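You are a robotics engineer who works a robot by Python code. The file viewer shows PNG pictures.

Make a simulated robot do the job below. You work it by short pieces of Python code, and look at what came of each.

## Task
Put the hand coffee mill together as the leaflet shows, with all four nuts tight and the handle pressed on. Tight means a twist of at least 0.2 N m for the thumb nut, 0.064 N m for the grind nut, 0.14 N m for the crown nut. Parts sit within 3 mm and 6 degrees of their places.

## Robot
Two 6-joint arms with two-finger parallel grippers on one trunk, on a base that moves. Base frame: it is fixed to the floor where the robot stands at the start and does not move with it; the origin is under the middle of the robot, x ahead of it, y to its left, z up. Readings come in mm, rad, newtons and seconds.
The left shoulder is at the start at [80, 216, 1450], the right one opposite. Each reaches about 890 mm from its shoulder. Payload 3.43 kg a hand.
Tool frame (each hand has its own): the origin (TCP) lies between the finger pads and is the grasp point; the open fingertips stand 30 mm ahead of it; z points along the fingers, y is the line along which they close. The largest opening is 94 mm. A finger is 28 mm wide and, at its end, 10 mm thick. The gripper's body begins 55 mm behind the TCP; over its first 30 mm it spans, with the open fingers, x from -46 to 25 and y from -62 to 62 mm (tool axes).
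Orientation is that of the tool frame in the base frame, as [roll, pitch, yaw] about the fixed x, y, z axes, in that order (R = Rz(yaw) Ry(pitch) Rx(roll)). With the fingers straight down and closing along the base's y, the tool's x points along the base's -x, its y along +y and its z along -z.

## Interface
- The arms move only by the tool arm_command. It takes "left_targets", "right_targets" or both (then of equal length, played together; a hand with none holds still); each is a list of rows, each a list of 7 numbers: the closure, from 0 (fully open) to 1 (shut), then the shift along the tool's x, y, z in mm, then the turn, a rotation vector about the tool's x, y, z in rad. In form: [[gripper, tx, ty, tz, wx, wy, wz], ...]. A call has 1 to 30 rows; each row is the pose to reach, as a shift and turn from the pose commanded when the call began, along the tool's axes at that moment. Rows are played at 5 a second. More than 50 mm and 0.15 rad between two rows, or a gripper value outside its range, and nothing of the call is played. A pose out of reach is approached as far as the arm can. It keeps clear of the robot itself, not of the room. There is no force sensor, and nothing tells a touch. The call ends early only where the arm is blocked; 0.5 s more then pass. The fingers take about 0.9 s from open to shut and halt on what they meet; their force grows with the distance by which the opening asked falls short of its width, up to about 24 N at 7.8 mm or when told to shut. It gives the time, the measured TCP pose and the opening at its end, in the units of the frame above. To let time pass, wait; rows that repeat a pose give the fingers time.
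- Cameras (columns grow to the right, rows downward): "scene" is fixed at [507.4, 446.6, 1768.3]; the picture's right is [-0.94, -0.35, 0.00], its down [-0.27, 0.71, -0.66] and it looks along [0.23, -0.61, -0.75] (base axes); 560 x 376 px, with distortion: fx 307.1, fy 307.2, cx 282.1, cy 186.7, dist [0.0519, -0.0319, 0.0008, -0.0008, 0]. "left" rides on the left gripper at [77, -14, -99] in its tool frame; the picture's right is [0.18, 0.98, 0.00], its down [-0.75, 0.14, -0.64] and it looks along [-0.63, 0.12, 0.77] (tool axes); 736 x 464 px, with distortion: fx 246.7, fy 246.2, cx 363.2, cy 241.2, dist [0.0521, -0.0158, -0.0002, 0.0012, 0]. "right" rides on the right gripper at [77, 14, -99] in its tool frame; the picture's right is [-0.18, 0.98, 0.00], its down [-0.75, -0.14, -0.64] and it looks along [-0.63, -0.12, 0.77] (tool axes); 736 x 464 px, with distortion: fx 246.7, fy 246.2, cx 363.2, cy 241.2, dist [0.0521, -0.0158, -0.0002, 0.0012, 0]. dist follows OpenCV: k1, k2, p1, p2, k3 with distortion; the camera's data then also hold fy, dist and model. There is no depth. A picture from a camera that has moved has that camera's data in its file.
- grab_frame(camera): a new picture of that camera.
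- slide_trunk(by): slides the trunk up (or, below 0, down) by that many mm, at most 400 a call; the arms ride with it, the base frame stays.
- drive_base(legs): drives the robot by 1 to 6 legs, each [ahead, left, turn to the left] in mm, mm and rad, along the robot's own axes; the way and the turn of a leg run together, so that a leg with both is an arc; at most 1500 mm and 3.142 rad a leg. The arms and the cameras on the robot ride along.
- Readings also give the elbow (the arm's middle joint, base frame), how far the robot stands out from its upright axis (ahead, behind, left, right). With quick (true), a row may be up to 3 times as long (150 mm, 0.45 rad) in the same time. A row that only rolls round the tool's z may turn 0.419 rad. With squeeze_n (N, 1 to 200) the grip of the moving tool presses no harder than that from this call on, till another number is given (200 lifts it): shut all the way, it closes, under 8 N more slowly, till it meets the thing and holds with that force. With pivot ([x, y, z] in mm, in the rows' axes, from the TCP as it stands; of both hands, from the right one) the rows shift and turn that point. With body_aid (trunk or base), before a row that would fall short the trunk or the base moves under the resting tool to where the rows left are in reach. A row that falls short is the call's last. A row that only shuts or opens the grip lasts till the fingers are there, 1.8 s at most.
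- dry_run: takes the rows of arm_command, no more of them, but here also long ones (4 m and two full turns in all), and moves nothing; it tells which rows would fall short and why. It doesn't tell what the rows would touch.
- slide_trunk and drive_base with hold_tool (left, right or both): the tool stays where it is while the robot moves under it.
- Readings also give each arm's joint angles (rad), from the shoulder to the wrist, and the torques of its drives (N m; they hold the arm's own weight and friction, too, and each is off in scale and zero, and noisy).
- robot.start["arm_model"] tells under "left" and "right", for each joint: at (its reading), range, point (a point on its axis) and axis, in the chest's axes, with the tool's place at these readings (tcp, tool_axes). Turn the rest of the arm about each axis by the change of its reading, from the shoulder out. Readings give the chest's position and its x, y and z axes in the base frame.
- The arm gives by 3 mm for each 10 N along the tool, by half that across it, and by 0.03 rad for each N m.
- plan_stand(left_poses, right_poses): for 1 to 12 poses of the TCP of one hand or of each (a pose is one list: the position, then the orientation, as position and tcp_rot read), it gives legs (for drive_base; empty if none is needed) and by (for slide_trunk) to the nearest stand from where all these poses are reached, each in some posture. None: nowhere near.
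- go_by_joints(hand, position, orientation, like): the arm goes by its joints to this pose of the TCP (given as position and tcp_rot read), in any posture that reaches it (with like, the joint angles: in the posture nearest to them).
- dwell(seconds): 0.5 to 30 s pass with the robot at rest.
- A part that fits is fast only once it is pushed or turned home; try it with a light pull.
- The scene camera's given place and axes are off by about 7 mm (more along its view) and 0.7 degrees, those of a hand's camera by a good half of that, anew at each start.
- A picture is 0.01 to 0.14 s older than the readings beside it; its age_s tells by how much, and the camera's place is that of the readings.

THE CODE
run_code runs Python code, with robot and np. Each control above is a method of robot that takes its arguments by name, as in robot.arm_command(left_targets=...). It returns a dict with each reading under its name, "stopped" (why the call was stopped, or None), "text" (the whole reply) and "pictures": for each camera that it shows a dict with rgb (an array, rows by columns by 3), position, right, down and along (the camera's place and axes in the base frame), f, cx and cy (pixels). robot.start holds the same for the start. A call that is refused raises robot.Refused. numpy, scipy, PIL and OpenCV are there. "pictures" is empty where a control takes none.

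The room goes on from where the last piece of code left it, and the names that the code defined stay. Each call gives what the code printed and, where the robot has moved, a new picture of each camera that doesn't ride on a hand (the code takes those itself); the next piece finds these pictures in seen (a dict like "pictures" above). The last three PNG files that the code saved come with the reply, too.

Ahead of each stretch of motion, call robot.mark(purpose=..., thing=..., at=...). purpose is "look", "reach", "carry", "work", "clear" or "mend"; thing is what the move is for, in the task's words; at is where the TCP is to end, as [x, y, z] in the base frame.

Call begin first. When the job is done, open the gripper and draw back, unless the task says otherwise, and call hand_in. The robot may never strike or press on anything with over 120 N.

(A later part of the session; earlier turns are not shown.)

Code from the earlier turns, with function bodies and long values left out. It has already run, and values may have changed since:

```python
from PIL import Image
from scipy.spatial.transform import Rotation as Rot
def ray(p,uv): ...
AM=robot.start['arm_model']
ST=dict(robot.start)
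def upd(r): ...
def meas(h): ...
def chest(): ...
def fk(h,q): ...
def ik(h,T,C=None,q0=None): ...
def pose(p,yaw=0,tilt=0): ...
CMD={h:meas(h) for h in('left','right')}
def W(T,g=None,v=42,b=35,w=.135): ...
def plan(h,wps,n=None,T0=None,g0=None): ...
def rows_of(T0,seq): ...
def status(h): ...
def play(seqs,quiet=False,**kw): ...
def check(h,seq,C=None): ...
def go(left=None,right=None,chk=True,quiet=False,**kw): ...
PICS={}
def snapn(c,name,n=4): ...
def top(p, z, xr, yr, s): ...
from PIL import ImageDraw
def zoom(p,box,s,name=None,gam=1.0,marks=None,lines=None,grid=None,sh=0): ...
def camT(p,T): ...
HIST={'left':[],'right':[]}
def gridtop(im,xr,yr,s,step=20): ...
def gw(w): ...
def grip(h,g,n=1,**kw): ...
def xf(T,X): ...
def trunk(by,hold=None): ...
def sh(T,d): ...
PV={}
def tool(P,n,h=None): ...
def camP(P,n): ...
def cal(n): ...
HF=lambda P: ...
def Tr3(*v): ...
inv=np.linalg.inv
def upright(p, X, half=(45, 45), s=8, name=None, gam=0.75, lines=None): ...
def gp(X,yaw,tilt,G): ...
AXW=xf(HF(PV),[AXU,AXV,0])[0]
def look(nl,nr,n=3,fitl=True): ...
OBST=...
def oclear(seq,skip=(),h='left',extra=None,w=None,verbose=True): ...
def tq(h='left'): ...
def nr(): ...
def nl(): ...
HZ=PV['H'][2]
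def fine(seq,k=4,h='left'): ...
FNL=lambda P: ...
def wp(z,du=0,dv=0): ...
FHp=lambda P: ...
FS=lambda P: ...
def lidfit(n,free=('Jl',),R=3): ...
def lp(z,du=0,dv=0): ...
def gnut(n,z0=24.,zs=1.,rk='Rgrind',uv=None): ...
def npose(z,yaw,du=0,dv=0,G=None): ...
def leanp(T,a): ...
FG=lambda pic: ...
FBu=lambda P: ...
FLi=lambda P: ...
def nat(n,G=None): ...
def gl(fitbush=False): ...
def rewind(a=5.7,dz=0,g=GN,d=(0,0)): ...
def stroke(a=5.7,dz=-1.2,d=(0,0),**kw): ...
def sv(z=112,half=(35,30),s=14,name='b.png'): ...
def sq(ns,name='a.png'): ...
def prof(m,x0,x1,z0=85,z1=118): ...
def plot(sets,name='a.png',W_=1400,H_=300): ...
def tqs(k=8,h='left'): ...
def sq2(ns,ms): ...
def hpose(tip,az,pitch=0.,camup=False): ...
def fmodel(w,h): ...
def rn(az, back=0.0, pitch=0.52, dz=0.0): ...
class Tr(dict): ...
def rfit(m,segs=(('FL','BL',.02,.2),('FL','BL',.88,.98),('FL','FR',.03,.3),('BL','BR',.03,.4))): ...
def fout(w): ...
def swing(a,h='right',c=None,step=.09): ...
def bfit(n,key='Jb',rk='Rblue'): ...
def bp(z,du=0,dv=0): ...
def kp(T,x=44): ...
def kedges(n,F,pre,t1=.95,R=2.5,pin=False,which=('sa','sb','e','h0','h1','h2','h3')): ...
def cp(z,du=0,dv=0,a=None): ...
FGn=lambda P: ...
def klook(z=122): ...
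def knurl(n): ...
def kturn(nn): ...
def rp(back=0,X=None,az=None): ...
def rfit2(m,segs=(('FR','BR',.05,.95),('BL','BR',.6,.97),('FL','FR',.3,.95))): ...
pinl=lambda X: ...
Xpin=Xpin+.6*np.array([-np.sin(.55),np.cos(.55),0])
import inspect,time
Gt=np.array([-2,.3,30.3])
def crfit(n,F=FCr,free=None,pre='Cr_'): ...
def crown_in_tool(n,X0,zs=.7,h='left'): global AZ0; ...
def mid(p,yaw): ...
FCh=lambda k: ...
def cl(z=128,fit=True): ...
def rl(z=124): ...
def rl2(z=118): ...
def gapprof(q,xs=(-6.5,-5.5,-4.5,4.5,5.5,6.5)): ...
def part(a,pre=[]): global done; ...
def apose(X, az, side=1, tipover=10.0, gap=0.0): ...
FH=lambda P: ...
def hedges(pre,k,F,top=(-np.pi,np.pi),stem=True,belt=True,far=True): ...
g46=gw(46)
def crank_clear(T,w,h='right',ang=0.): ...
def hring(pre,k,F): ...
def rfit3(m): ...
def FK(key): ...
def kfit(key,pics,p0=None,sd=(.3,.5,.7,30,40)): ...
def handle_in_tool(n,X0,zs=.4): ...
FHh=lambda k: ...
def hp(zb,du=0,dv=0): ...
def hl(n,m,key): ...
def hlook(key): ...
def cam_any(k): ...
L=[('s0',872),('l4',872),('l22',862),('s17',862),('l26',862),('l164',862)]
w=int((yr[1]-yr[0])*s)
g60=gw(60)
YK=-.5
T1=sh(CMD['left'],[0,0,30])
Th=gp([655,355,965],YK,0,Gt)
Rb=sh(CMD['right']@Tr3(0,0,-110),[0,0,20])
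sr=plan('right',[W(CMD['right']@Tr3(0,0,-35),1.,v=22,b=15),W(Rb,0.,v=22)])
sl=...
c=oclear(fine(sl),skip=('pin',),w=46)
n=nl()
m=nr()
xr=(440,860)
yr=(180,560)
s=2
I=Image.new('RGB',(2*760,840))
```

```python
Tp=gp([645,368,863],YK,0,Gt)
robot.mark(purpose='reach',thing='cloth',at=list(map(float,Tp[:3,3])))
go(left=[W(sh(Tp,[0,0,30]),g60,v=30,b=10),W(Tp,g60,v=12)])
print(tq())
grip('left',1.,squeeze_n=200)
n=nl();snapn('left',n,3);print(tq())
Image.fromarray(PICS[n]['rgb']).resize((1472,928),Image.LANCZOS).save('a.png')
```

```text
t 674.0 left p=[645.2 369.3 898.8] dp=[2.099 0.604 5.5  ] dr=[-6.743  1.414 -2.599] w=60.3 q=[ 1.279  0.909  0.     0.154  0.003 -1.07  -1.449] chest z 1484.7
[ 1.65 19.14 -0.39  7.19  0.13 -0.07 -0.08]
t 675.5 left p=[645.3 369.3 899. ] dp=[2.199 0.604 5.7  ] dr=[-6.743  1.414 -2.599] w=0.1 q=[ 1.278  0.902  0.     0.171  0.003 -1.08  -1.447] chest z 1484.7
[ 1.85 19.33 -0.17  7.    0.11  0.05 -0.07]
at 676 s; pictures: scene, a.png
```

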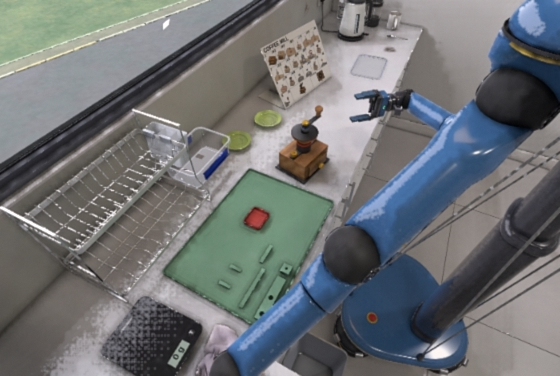

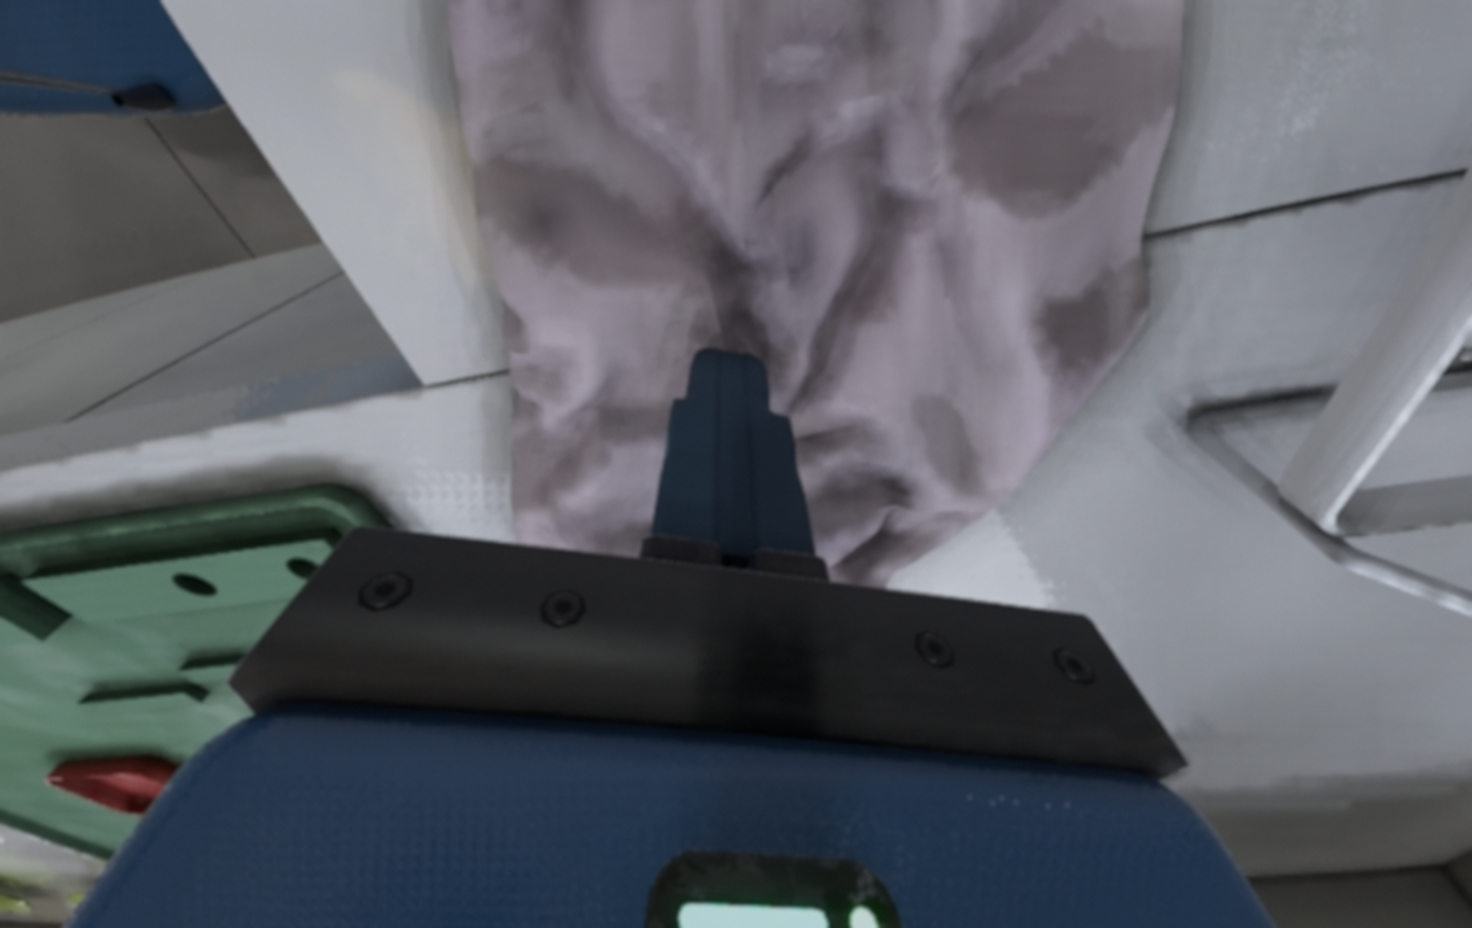

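```python
def ncc_h(k1,k2,x,y,r=14,zs=np.arange(840,890,1.)):
    out=[]
    for z in zs:
        A=top(cam_any(k1),z,(x-r,x+r),(y-r,y+r),1.5).astype(float).mean(2);B=top(cam_any(k2),z,(x-r,x+r),(y-r,y+r),1.5).astype(float).mean(2)
        A-=A.mean();B-=B.mean();out.append((A*B).sum()/np.sqrt((A*A).sum()*(B*B).sum()+1e-9))
    i=int(np.argmax(out));return int(zs[i]),round(out[i],2)
tool(PV,n)
for (x,y) in [(700,400),(690,390),(670,380),(650,385),(660,410),(635,395),(610,410),(650,450),(630,320),(660,310),(610,340),(690,320),(620,282),(642,490),(705,505)]:
    print((x,y),ncc_h('l185',n,x,y),ncc_h('l22',n,x,y),ncc_h('l22','l185',x,y))
print([(k,np.round(PICS[k]['st']['left_position']),PICS[k]['st']['left_width']) for k in ['l5','l6','l7','l10','l11','l12','l21']])
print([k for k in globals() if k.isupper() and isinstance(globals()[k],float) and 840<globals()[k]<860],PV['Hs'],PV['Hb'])
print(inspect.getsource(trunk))
```

```text
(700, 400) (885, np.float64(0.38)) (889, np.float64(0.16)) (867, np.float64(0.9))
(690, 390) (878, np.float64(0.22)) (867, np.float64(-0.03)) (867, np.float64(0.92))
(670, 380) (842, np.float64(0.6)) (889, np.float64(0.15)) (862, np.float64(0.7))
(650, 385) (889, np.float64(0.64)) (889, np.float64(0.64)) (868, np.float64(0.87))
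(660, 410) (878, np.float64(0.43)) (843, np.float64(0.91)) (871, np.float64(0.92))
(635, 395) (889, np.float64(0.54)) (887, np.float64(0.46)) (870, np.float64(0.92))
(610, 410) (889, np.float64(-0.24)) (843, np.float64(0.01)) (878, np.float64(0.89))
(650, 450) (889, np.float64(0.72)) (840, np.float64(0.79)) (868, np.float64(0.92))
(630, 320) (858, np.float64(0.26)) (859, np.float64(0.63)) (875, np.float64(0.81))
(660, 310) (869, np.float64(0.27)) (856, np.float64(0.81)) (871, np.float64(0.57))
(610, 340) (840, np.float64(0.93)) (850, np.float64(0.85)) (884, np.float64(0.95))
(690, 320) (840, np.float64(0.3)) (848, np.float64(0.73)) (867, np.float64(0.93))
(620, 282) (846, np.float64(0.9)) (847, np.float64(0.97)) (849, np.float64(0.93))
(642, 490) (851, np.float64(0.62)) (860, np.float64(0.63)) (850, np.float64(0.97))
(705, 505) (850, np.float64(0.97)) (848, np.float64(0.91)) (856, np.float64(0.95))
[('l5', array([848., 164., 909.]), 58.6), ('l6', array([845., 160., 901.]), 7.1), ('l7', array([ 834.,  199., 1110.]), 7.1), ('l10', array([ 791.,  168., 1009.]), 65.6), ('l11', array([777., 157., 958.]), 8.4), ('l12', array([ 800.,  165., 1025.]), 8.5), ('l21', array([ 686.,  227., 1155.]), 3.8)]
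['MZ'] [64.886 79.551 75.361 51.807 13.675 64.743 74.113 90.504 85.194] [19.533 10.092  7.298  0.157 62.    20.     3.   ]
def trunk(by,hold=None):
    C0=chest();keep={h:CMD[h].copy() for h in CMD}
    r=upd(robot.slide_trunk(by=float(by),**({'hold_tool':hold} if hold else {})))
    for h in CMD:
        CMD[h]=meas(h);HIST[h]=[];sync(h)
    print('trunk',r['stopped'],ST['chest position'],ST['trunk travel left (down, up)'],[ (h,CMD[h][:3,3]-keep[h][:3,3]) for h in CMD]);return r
at 676 s; pictures: none, as the robot has not moved
```

```python
robot.mark(purpose='mend',thing='cloth (pinch again, deeper)',at=[645.,369.,886.])
Tq=sh(Tp,[0,0,18])
play({'left':[(sh(Tp,[0,0,10]),1.),(Tq,.8),(Tq,g60)]})
tipz=meas('left')[2,3]-30.3;print('tips',tipz)
trunk(-(tipz-856))
print(status('left'),tq())
n=nl();snapn('left',n,3)
Image.fromarray(PICS[n]['rgb']).resize((1472,928),Image.LANCZOS).save('a.png')
```

```text
t 676.1 left p=[645.5 368.9 903.8] dp=[ 2.399  0.204 -7.5  ] dr=[-8.497  2.375 -2.601] w=0.1 q=[ 1.278  0.958  0.     0.066  0.003 -1.033 -1.447] chest z 1484.7
tips 873.5
trunk None [164.8, -267.6, 1466.4] [-798.0, 42.0] [('left', array([  2.599,   0.304, -23.7  ])), ('right', array([ -0.4  ,  -1.204, -16.342]))]
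left p=[645.7 369.  887.6] dp=[0. 0. 0.] dr=[0. 0. 0.] w=0.1 q=[ 1.278  0.969  0.     0.047  0.003 -1.023 -1.449] [ 1.94 19.64 -0.24  7.43  0.2   0.02 -0.06]
at 677 s; pictures: scene, a.png
```

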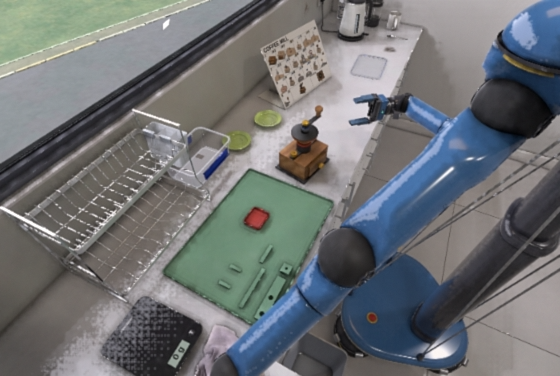

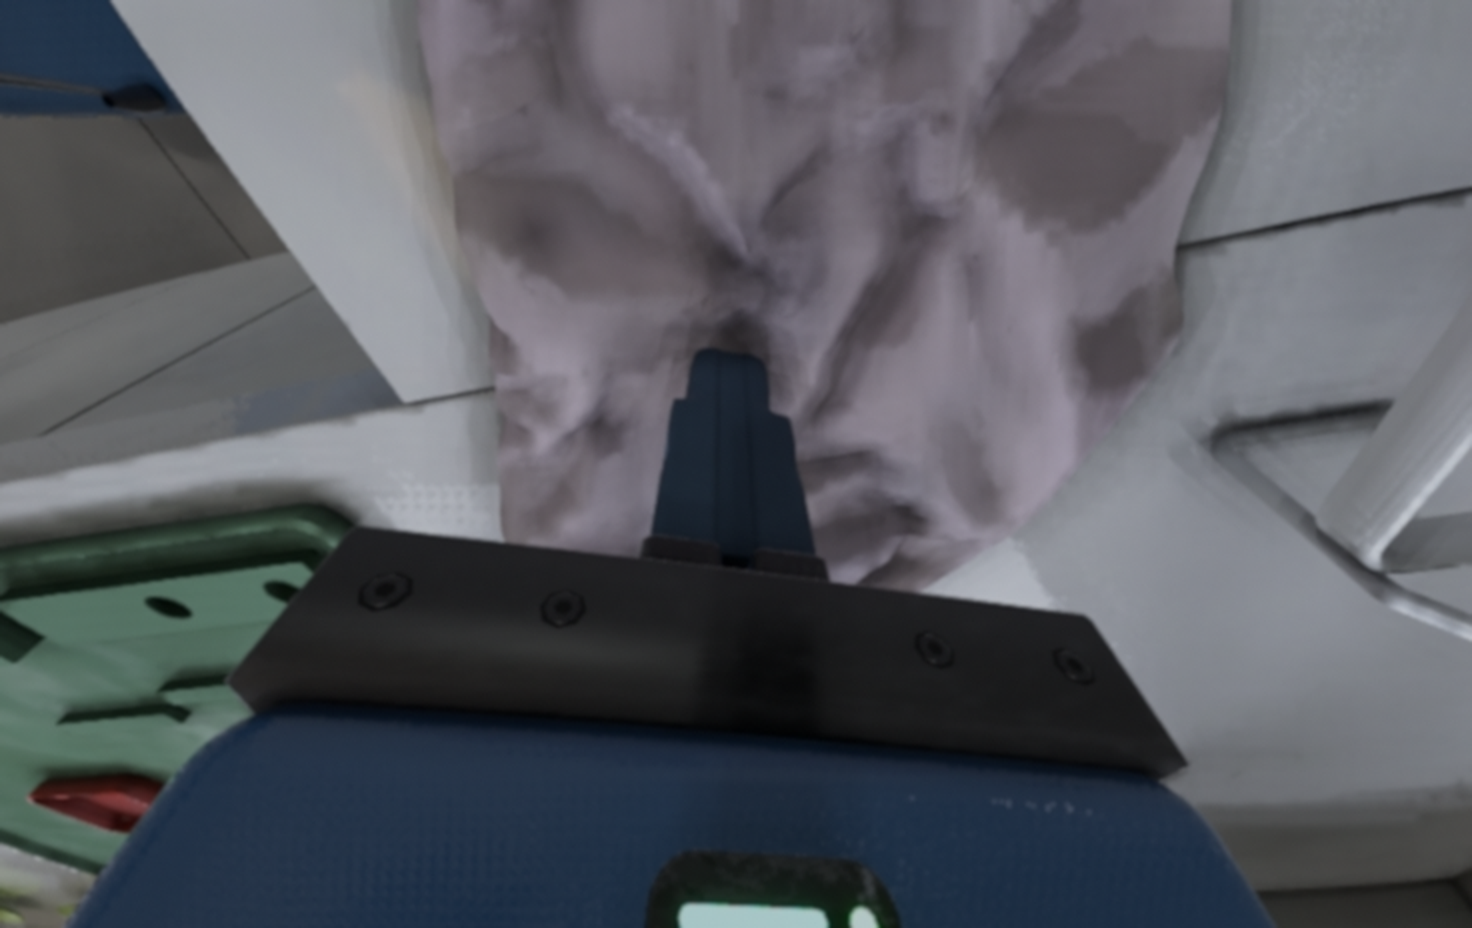

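```python
q=np.array(ST['left_joint angles'])
for q4 in (0.035,.1,.15,.2,.25,.3,.35,.4,.5,.6):
    qq=q.copy();qq[3]=q4;qq[5]=0;qq[4]=0;F=fk('left',qq);Wp=np.array(AM['left']['point'][5]);
    Tt=chest()@F;sh_=xf(chest(),[AM['left']['point'][1]])[0]
    wr=Tt[:3,3]-Tt[:3,2]*abs((np.array(AM['left']['tcp'])-Wp)@np.array(AM['left']['tool_axes'])[2]);print(q4,round(np.linalg.norm(wr-sh_),1))
for d in (5,10,30,80):
    r=robot.dry_run(left_targets=rows_of(CMD['left'],[(sh(CMD['left'],[0,0,d*f]),g60) for f in (.25,.5,.75,1.)]));print(d,r['text'][:500])
print(ST['trunk travel left (down, up)'])
```

```text
0.035 681.2
0.1 682.9
0.15 683.7
0.2 684.0
0.25 683.9
0.3 683.5
0.35 682.5
0.4 681.2
0.5 677.2
0.6 671.6
5 every row is in reach
10 left hand would fall short: row 3, 4 (row 3: joint 3 at its end (1 is at the shoulder); short by 4.0 mm and 0.0 rad; another posture of the arm reaches the last pose; with body_aid the robot looks for a place from which the rows are in reach)
30 left hand would fall short: row 1, 2, 3, 4 (row 1: joint 3 at its end (1 is at the shoulder); short by 6.0 mm and 0.0 rad; another posture of the arm reaches the last pose; with body_aid the robot looks for a place from which the rows are in reach)
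80 left hand would fall short: row 1, 2, 3, 4 (row 1: joint 3 at its end (1 is at the shoulder); short by 18.0 mm and 0.0 rad; another posture of the arm reaches the last pose; with body_aid the robot looks for a place from which the rows are in reach)
[-798.0, 42.0]
at 677 s; pictures: scene
```

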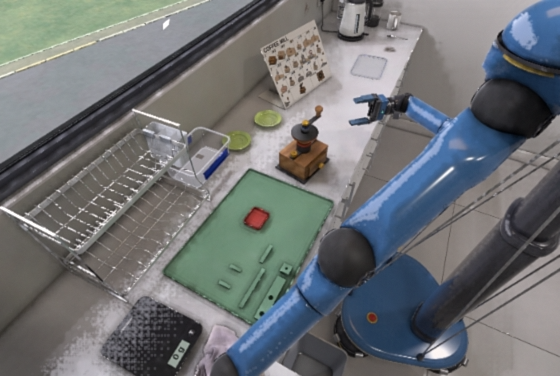

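```python
robot.mark(purpose='mend',thing='cloth (bend the elbow back, then pinch deeper)',at=[645.,369.,945.])
trunk(28)
Tt=gp([645,368,912],YK,0,Gt)
qt,e=ik('left',Tt,q0=[1.278,.7,0,.8,0,-1.5,-1.447]);q0=np.array(ST['left_joint angles']);print(qt,e)
P=np.array([(chest()@fk('left',q0+(qt-q0)*s_))[:3,3] for s_ in np.linspace(0,1,11)]);print(np.round(P-P[0],1))
assert e<1 and (P[:,2]-P[0,2]).min()>-12 and qt[3]>.45
rpy=Rot.from_matrix(Tt[:3,:3]).as_euler('xyz');print(rpy,ST['left_tcp_rot'])
r=upd(robot.go_by_joints(hand='left',position=[float(x) for x in Tt[:3,3]],orientation=[float(x) for x in rpy],like=[float(x) for x in qt]))
print(r['stopped']);CMD['left']=Tt.copy();HIST['left']=[];print(status('left'),ST['chest position'])
```

```text
trunk None [164.4, -266.6, 1493.5] [-826.0, 14.0] [('left', array([ 0.1,  2.8, 28.2])), ('right', array([-0.1,  0.1, 27.9]))]
[ 1.279  0.689  0.     0.712  0.    -1.401 -1.443] 2.3916636640942304e-13
[[ 0.   0.   0. ]
 [ 1.6  2.2  0.8]
 [ 2.7  3.9  2. ]
 [ 3.5  5.   3.6]
 [ 3.9  5.6  5.6]
 [ 3.9  5.6  8.1]
 [ 3.5  5.2 11. ]
 [ 2.7  4.1 14.2]
 [ 1.5  2.5 17.9]
 [-0.   0.4 21.9]
 [-2.  -2.3 26.3]]
[3.142 0.    2.642] [-3.135, 0.002, 2.639]
None
left p=[644.1 367.6 941. ] dp=[ 0.999 -1.096 -1.3  ] dr=[ 1.487  6.027 -2.588] w=0.1 q=[ 1.278  0.695  0.     0.702 -0.005 -1.398 -1.443] [164.1, -266.7, 1493.9]
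at 680 s; pictures: scene
```

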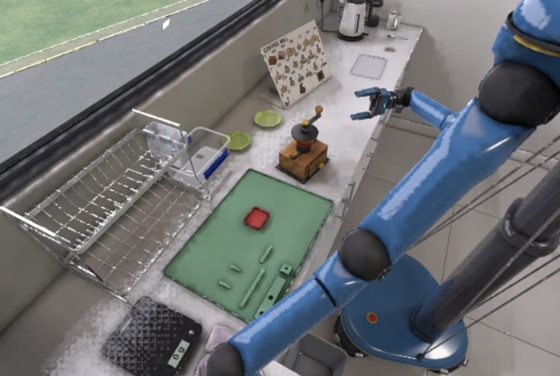

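```python
robot.mark(purpose='reach',thing='cloth',at=[645.,368.,886.])
grip('left',g60)
tipz=meas('left')[2,3]-30.3;print('tips',tipz)
assert ST['left_width']>55
trunk(-(tipz-856.5))
print(status('left'),tq())
grip('left',1.,squeeze_n=200)
n=nl();snapn('left',n,3);print(tq())
Image.fromarray(PICS[n]['rgb']).resize((1472,928),Image.LANCZOS).save('a.png')
```

```text
t 680.9 left p=[643.7 367.7 940.8] dp=[ 0.599 -0.996 -1.5  ] dr=[-0.267  6.988 -2.582] w=60.6 q=[ 1.278  0.695  0.     0.703 -0.005 -1.4   -1.445] chest z 1493.9
tips 910.5
trunk None [164.8, -266.4, 1440.8] [-772.0, 68.0] [('left', array([  2.299,  -0.096, -54.3  ])), ('right', array([ -1.4,   0.4, -53.2]))]
left p=[645.4 368.6 888. ] dp=[0. 0. 0.] dr=[0. 0. 0.] w=60.6 q=[ 1.278  0.696  0.     0.696 -0.005 -1.395 -1.443] [ 2.42 18.28 -0.03  7.93  0.04  0.08 -0.14]
t 684.9 left p=[644.2 368.4 887.3] dp=[-1.2 -0.2 -0.7] dr=[ 0.071 -2.324 -0.006] w=4.0 q=[ 1.278  0.696  0.     0.696 -0.003 -1.391 -1.445] chest z 1440.9
[ 1.05 18.39 -0.17  7.84  0.15  0.04 -0.06]
at 685 s; pictures: scene, a.png
```

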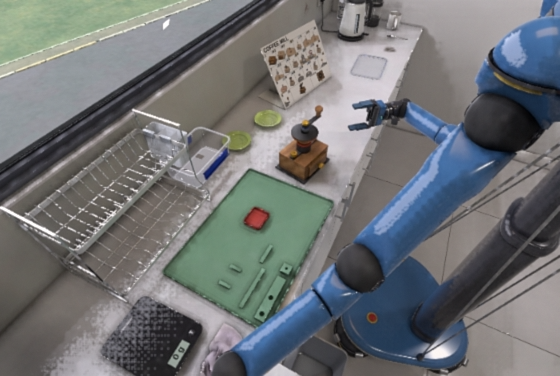

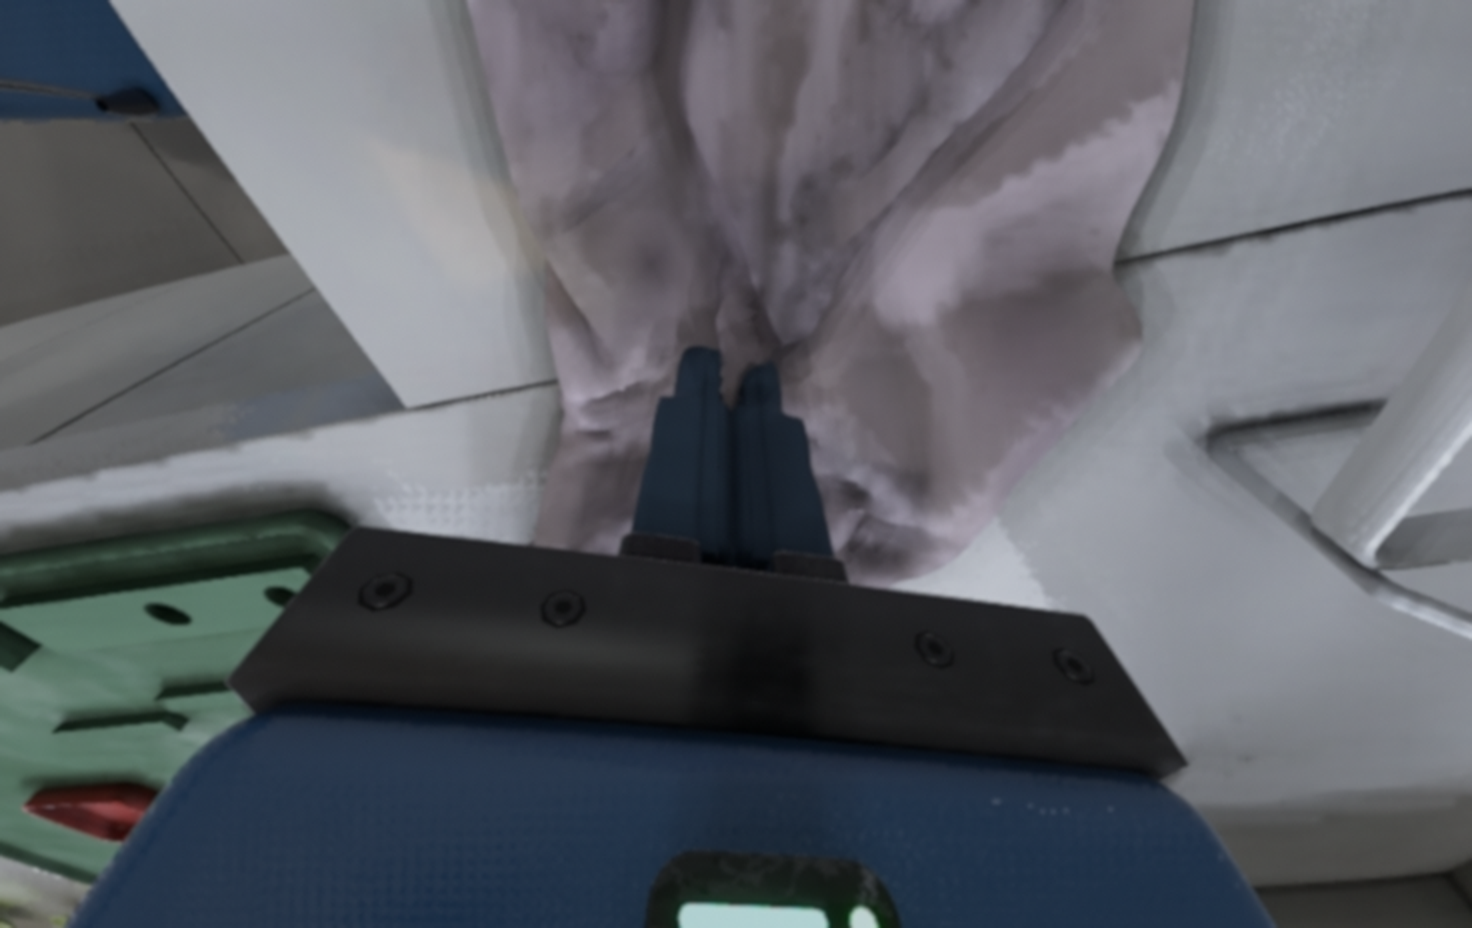

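```python
T0=CMD['left'].copy();YK2=YK+.48
Ta=gp([822,143,1000],YK2,0,Gt)
sl=plan('left',[W(sh(T0,[0,0,150]),1.,v=24,b=35),W(sh(Ta,[0,0,12]),1.,v=28,b=10),W(Ta,1.,v=20)])
e=check('left',sl);print(len(sl),e,check('left',[(gp([822,143,868],YK2,0,Gt),1.)]));assert e[0]<1.5
robot.mark(purpose='carry',thing='cloth (back to where it lay)',at=[822.,143.,902.])
play({'left':sl})
n=nl();snapn('left',n,3);print(tq())
Image.fromarray(PICS[n]['rgb']).resize((1472,928),Image.LANCZOS).save('a.png')
sn=snapn('scene','s18',4);Image.fromarray(sn['rgb']).crop((110,170,350,376)).resize((960,824),Image.LANCZOS).save('b.png')
```

```text
18 (np.float64(5.987009303475663e-12), 6, array([ 0.763,  0.637,  0.   ,  1.249, -0.   , -1.887, -0.447])) (np.float64(3.306871171458129e-13), 0, array([ 0.763,  0.642,  0.   ,  0.825, -0.   , -1.467, -0.447]))
t 688.8 left p=[ 817.9  144.4 1030.4] dp=[-2.094  1.66   0.1  ] dr=[-6.758 -7.861 -1.619] w=4.0 q=[ 0.771  0.634  0.     1.262  0.009 -1.892 -0.454] chest z 1440.9
[ 1.78 17.32 -0.85  8.96  0.15  0.08 -0.02]
at 694 s; pictures: scene, a.png, b.png
```

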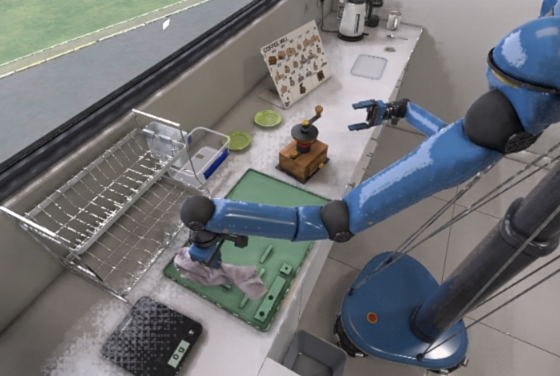

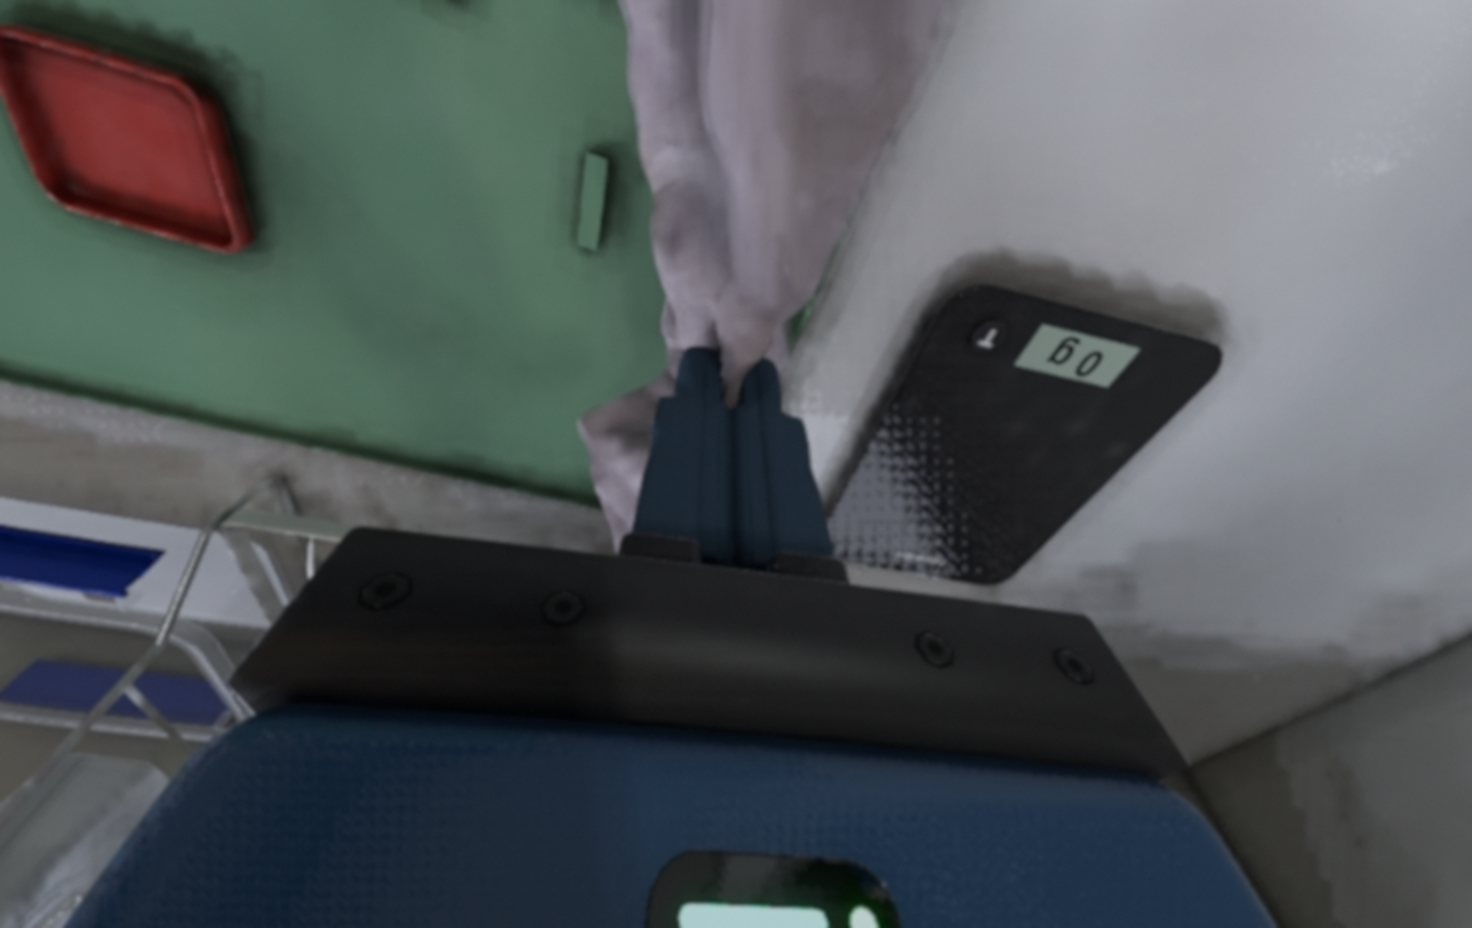

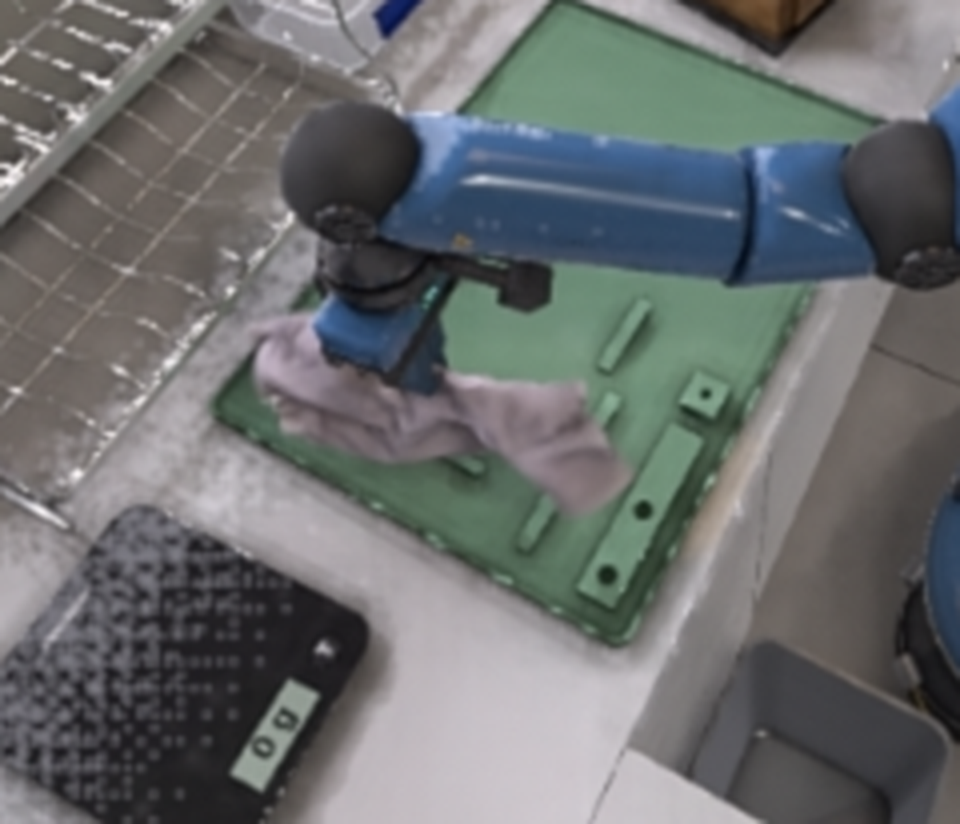

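```python
Tb=gp([823,143,880],YK2,0,Gt)
go(left=[W(sh(Tb,[0,0,55]),1.,v=26,b=10),W(Tb,1.,v=14)])
robot.mark(purpose='clear',thing='cloth',at=list(map(float,Tb[:3,3]+[0,0,120])))
grip('left',gw(64))
go(left=[W(sh(Tb,[0,0,50]),gw(70),v=18,b=10),W(sh(Tb,[-10,0,125]),0.,v=30)])
n=nl();snapn('left',n,3);tool(PV,n)
Image.fromarray(PICS[n]['rgb']).resize((1472,928),Image.LANCZOS).save('a.png')
sn=snapn('scene','s19',4)
xr=(640,1020);yr=(0,320);s=1.6
I=Image.new('RGB',(3*512,608))
for i,(k,z) in enumerate([('s0',872),('s19',866),(n,866)]):
    im=top(cam_any(k),z,xr,yr,s);im=(255*(im/255.)**.8).astype(np.uint8);I.paste(Image.fromarray(gridtop(im,xr,yr,s,20)),(512*i,0))
I.save('b.png')
```

```text
t 699.0 left p=[819.6 143.3 912.9] dp=[-1.394  0.56   2.6  ] dr=[ 1.521 -4.028  4.411] w=4.0 q=[ 0.768  0.63   0.     0.895  0.    -1.52  -0.447] chest z 1440.9
t 700.1 left p=[820.3 143.8 911.9] dp=[-0.694  1.06   1.6  ] dr=[ 0.348 -3.007  0.408] w=63.8 q=[ 0.766  0.634  0.     0.887  0.    -1.518 -0.447] chest z 1440.9
t 702.4 left p=[ 808.8  146.4 1036.1] dp=[-2.194  3.66   0.8  ] dr=[-3.705 -5.931  2.397] w=93.7 q=[ 0.78   0.613  0.     1.314  0.005 -1.925 -0.459] chest z 1440.9
at 702 s; pictures: scene, a.png, b.png
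```

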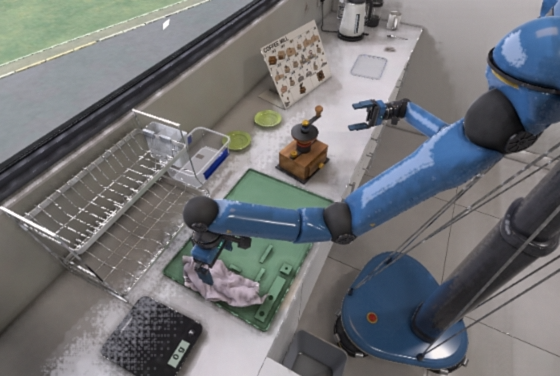

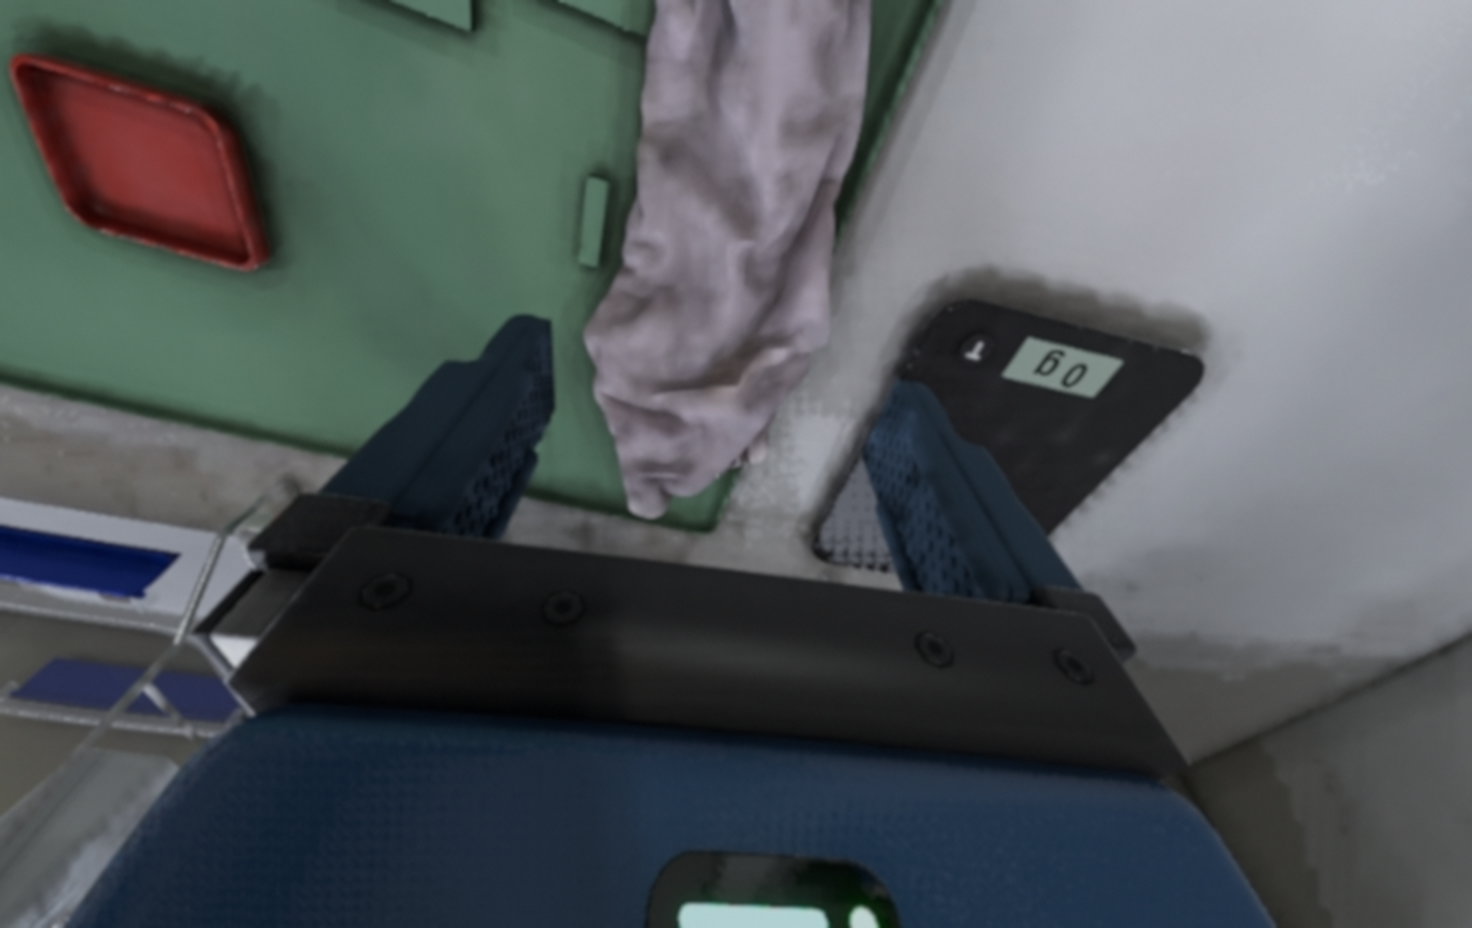

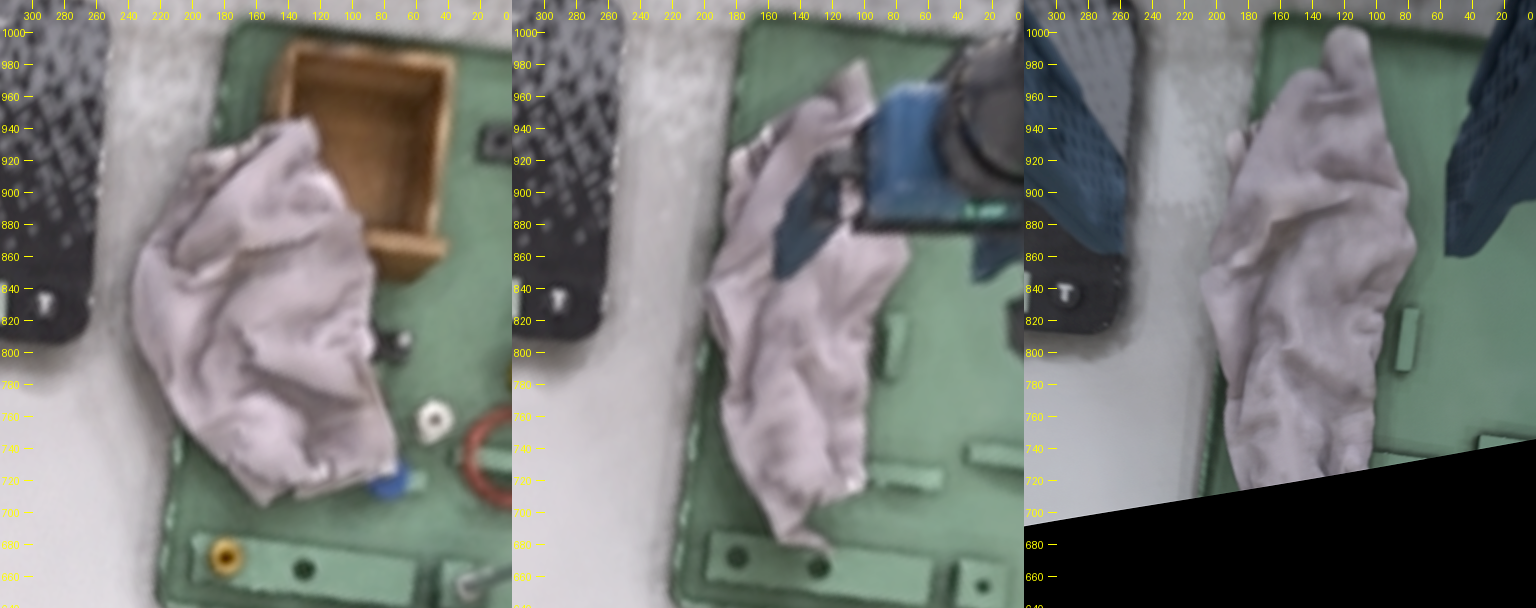

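```python
m=nr();snapn('right',m,6);tool(PV,m);print(m,status('right'),status('left'))
rfit3(m)
upright(cal(m),[AXW[0]-10,AXW[1]-14,HZ+35],(130,135),4.2,'a.png')
print('Ds',PV['Ds'],'Dh',PV['Dh'],PV['Dh1'],PV['Dh2'],'Hs',PV['Hs'])
A=PICS['s0']['rgb'];B=PICS['s19']['rgb']
I=Image.new('RGB',(1680,1128))
I.paste(Image.fromarray(A).crop((0,0,440,376)).resize((840,718),Image.LANCZOS),(0,0));I.paste(Image.fromarray(B).crop((0,0,440,376)).resize((840,718),Image.LANCZOS),(840,0))
I.crop((0,0,1680,718)).save('b.png')
zoom(PICS['r148'],(0,0,170,190),6,'c.png',.6)
```

```text
r159 right p=[ 585.7 -630.5 1010. ] dp=[ 1.   0.5 -0.1] dr=[0. 0. 0.] w=93.7 q=[ 0.456  0.017  0.     1.452  1.585 -1.412 -0.103] left p=[ 808.8  146.4 1036.1] dp=[-2.194  3.66   0.8  ] dr=[-3.705 -5.931  2.397] w=93.7 q=[ 0.78   0.613  0.     1.314  0.005 -1.925 -0.459]
He_r159_0:19 -0.10/0.32 | He_r159_1:12 +0.07/0.22 | He_r159_2:17 -0.28/0.67 | He_r159_3:43 +0.13/0.14 | He_r159_c-1:12 -0.07/0.71 | He_r159_c1:10 +0.04/0.45 | He_r159_g:42 -0.96/0.31 | He_r159_l:47 +0.37/0.10
d_r159r [-0.147 -1.002  0.786  0.258 -0.44  -2.529] +- [0.298 0.268 0.317 1.191 1.22  1.062]
Ds [115.102  47.649   9.866 121.221 101.117  43.171   4.527   5.998   4.156] Dh [ -7.689  -0.009   2.395 -26.462   2.38   -3.438] [ -7.608   0.256   2.785 -18.701   0.804  -3.161] [ -7.564  -0.044   2.317 -22.194   6.159   0.802] Hs [64.886 79.551 75.361 51.807 13.675 64.743 74.113 90.504 85.194]
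at 702 s; pictures: a.png, b.png, c.png
```

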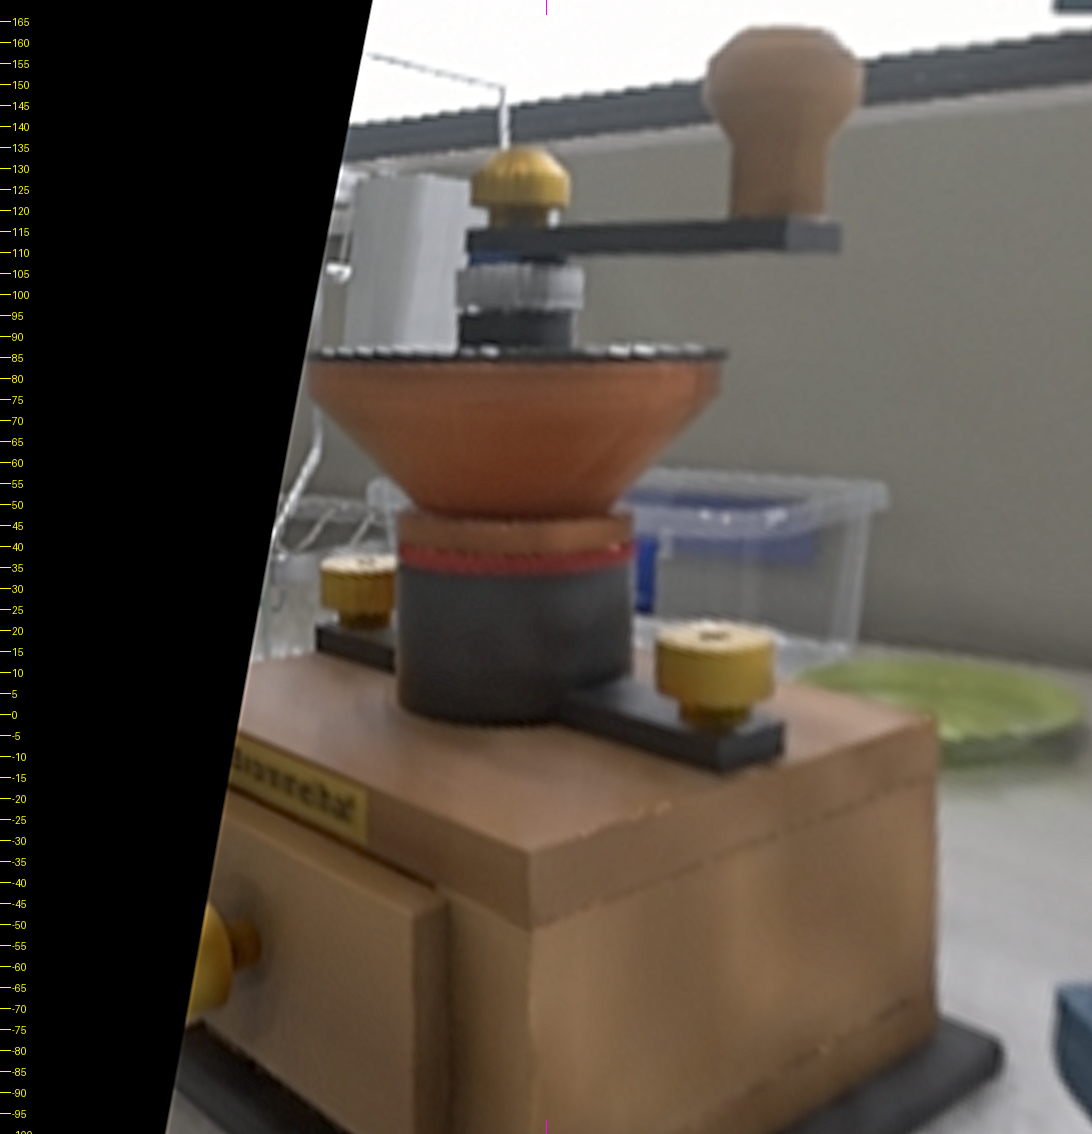

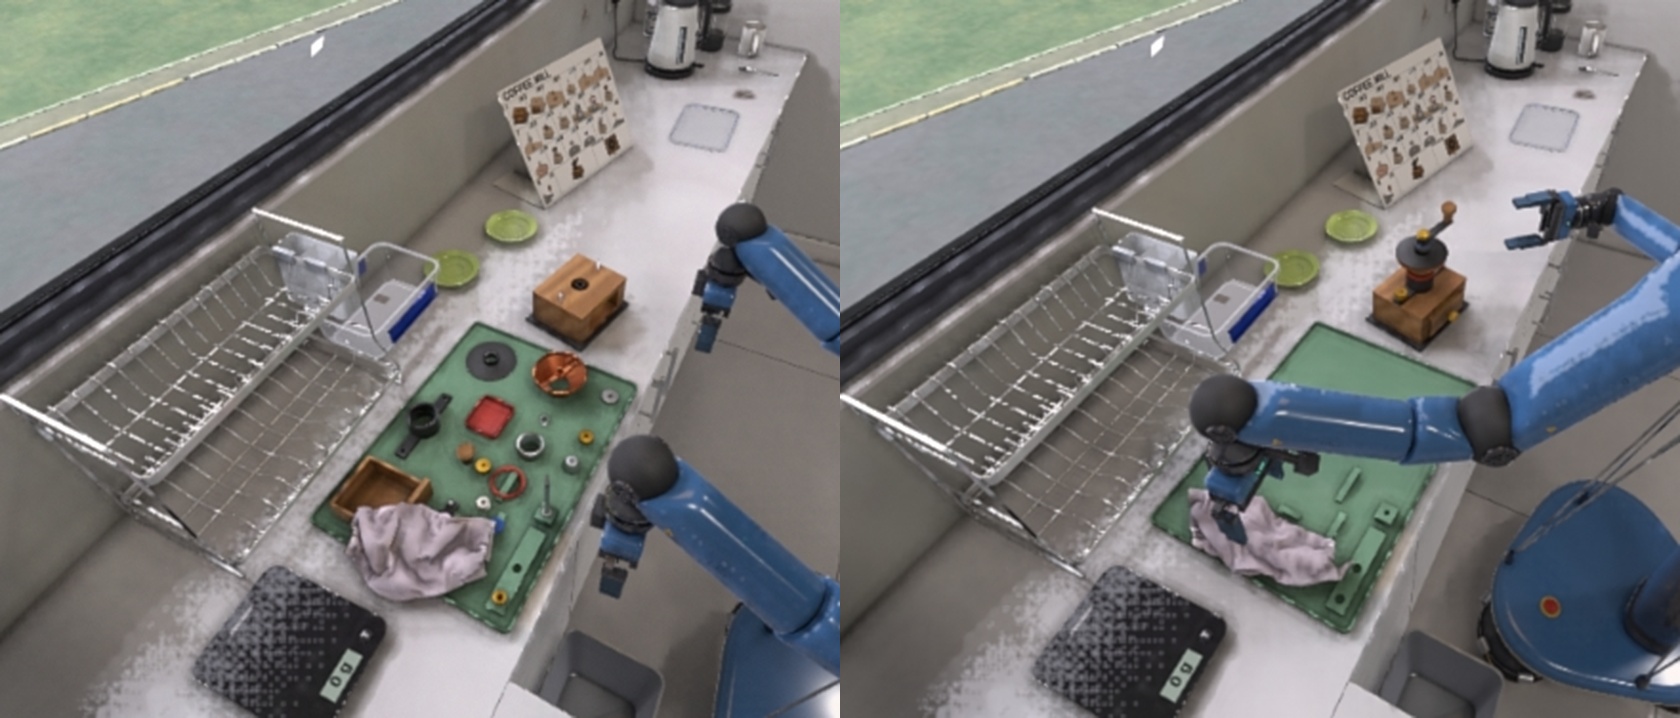

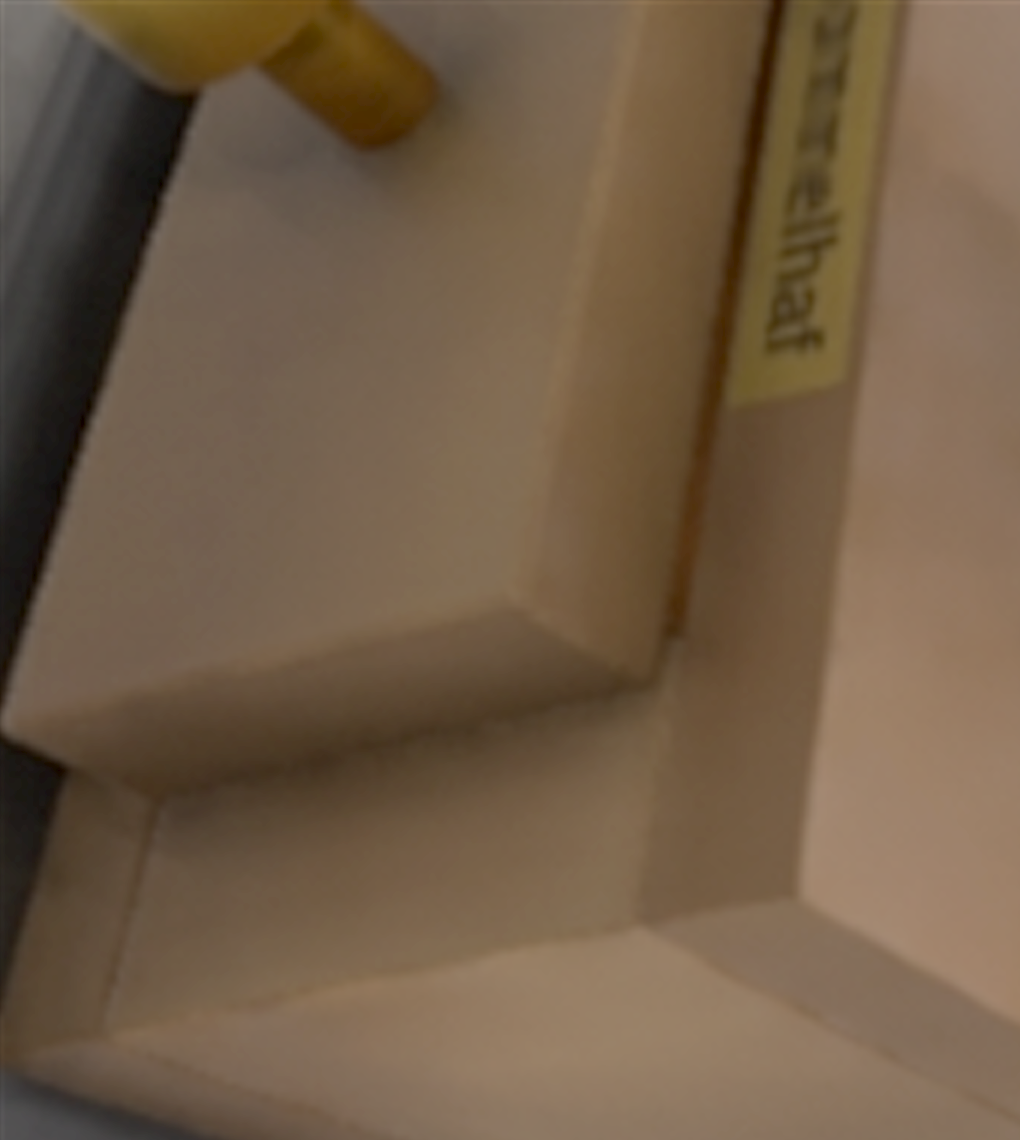

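```python
c=cal('r148');Hi=inv(HF(PV))
for nm,uv in (('outer top',(510/6-.5,598/6-.5)),('inner top',(648/6-.5,683/6-.5)),('inner bottom',(155/6-.5,797/6-.5)),('housing corner',(800/6-.5,897/6-.5))):
    o,v=ray(c,uv);o=xf(Hi,o)[0];v=Hi[:3,:3]@v;vv=-79.55 if 'housing' in nm else -57.55
    print(nm,o+v*(vv-o[1])/v[1])
```

```text
outer top [-73.777 -57.55  -15.059]
inner top [-64.987 -57.55  -14.649]
inner bottom [-64.918 -57.55  -62.072]
housing corner [-63.987 -79.55    0.375]
at 702 s; pictures: none, as the robot has not moved
```

Request:
hand_in()

```text
Handed in.
```

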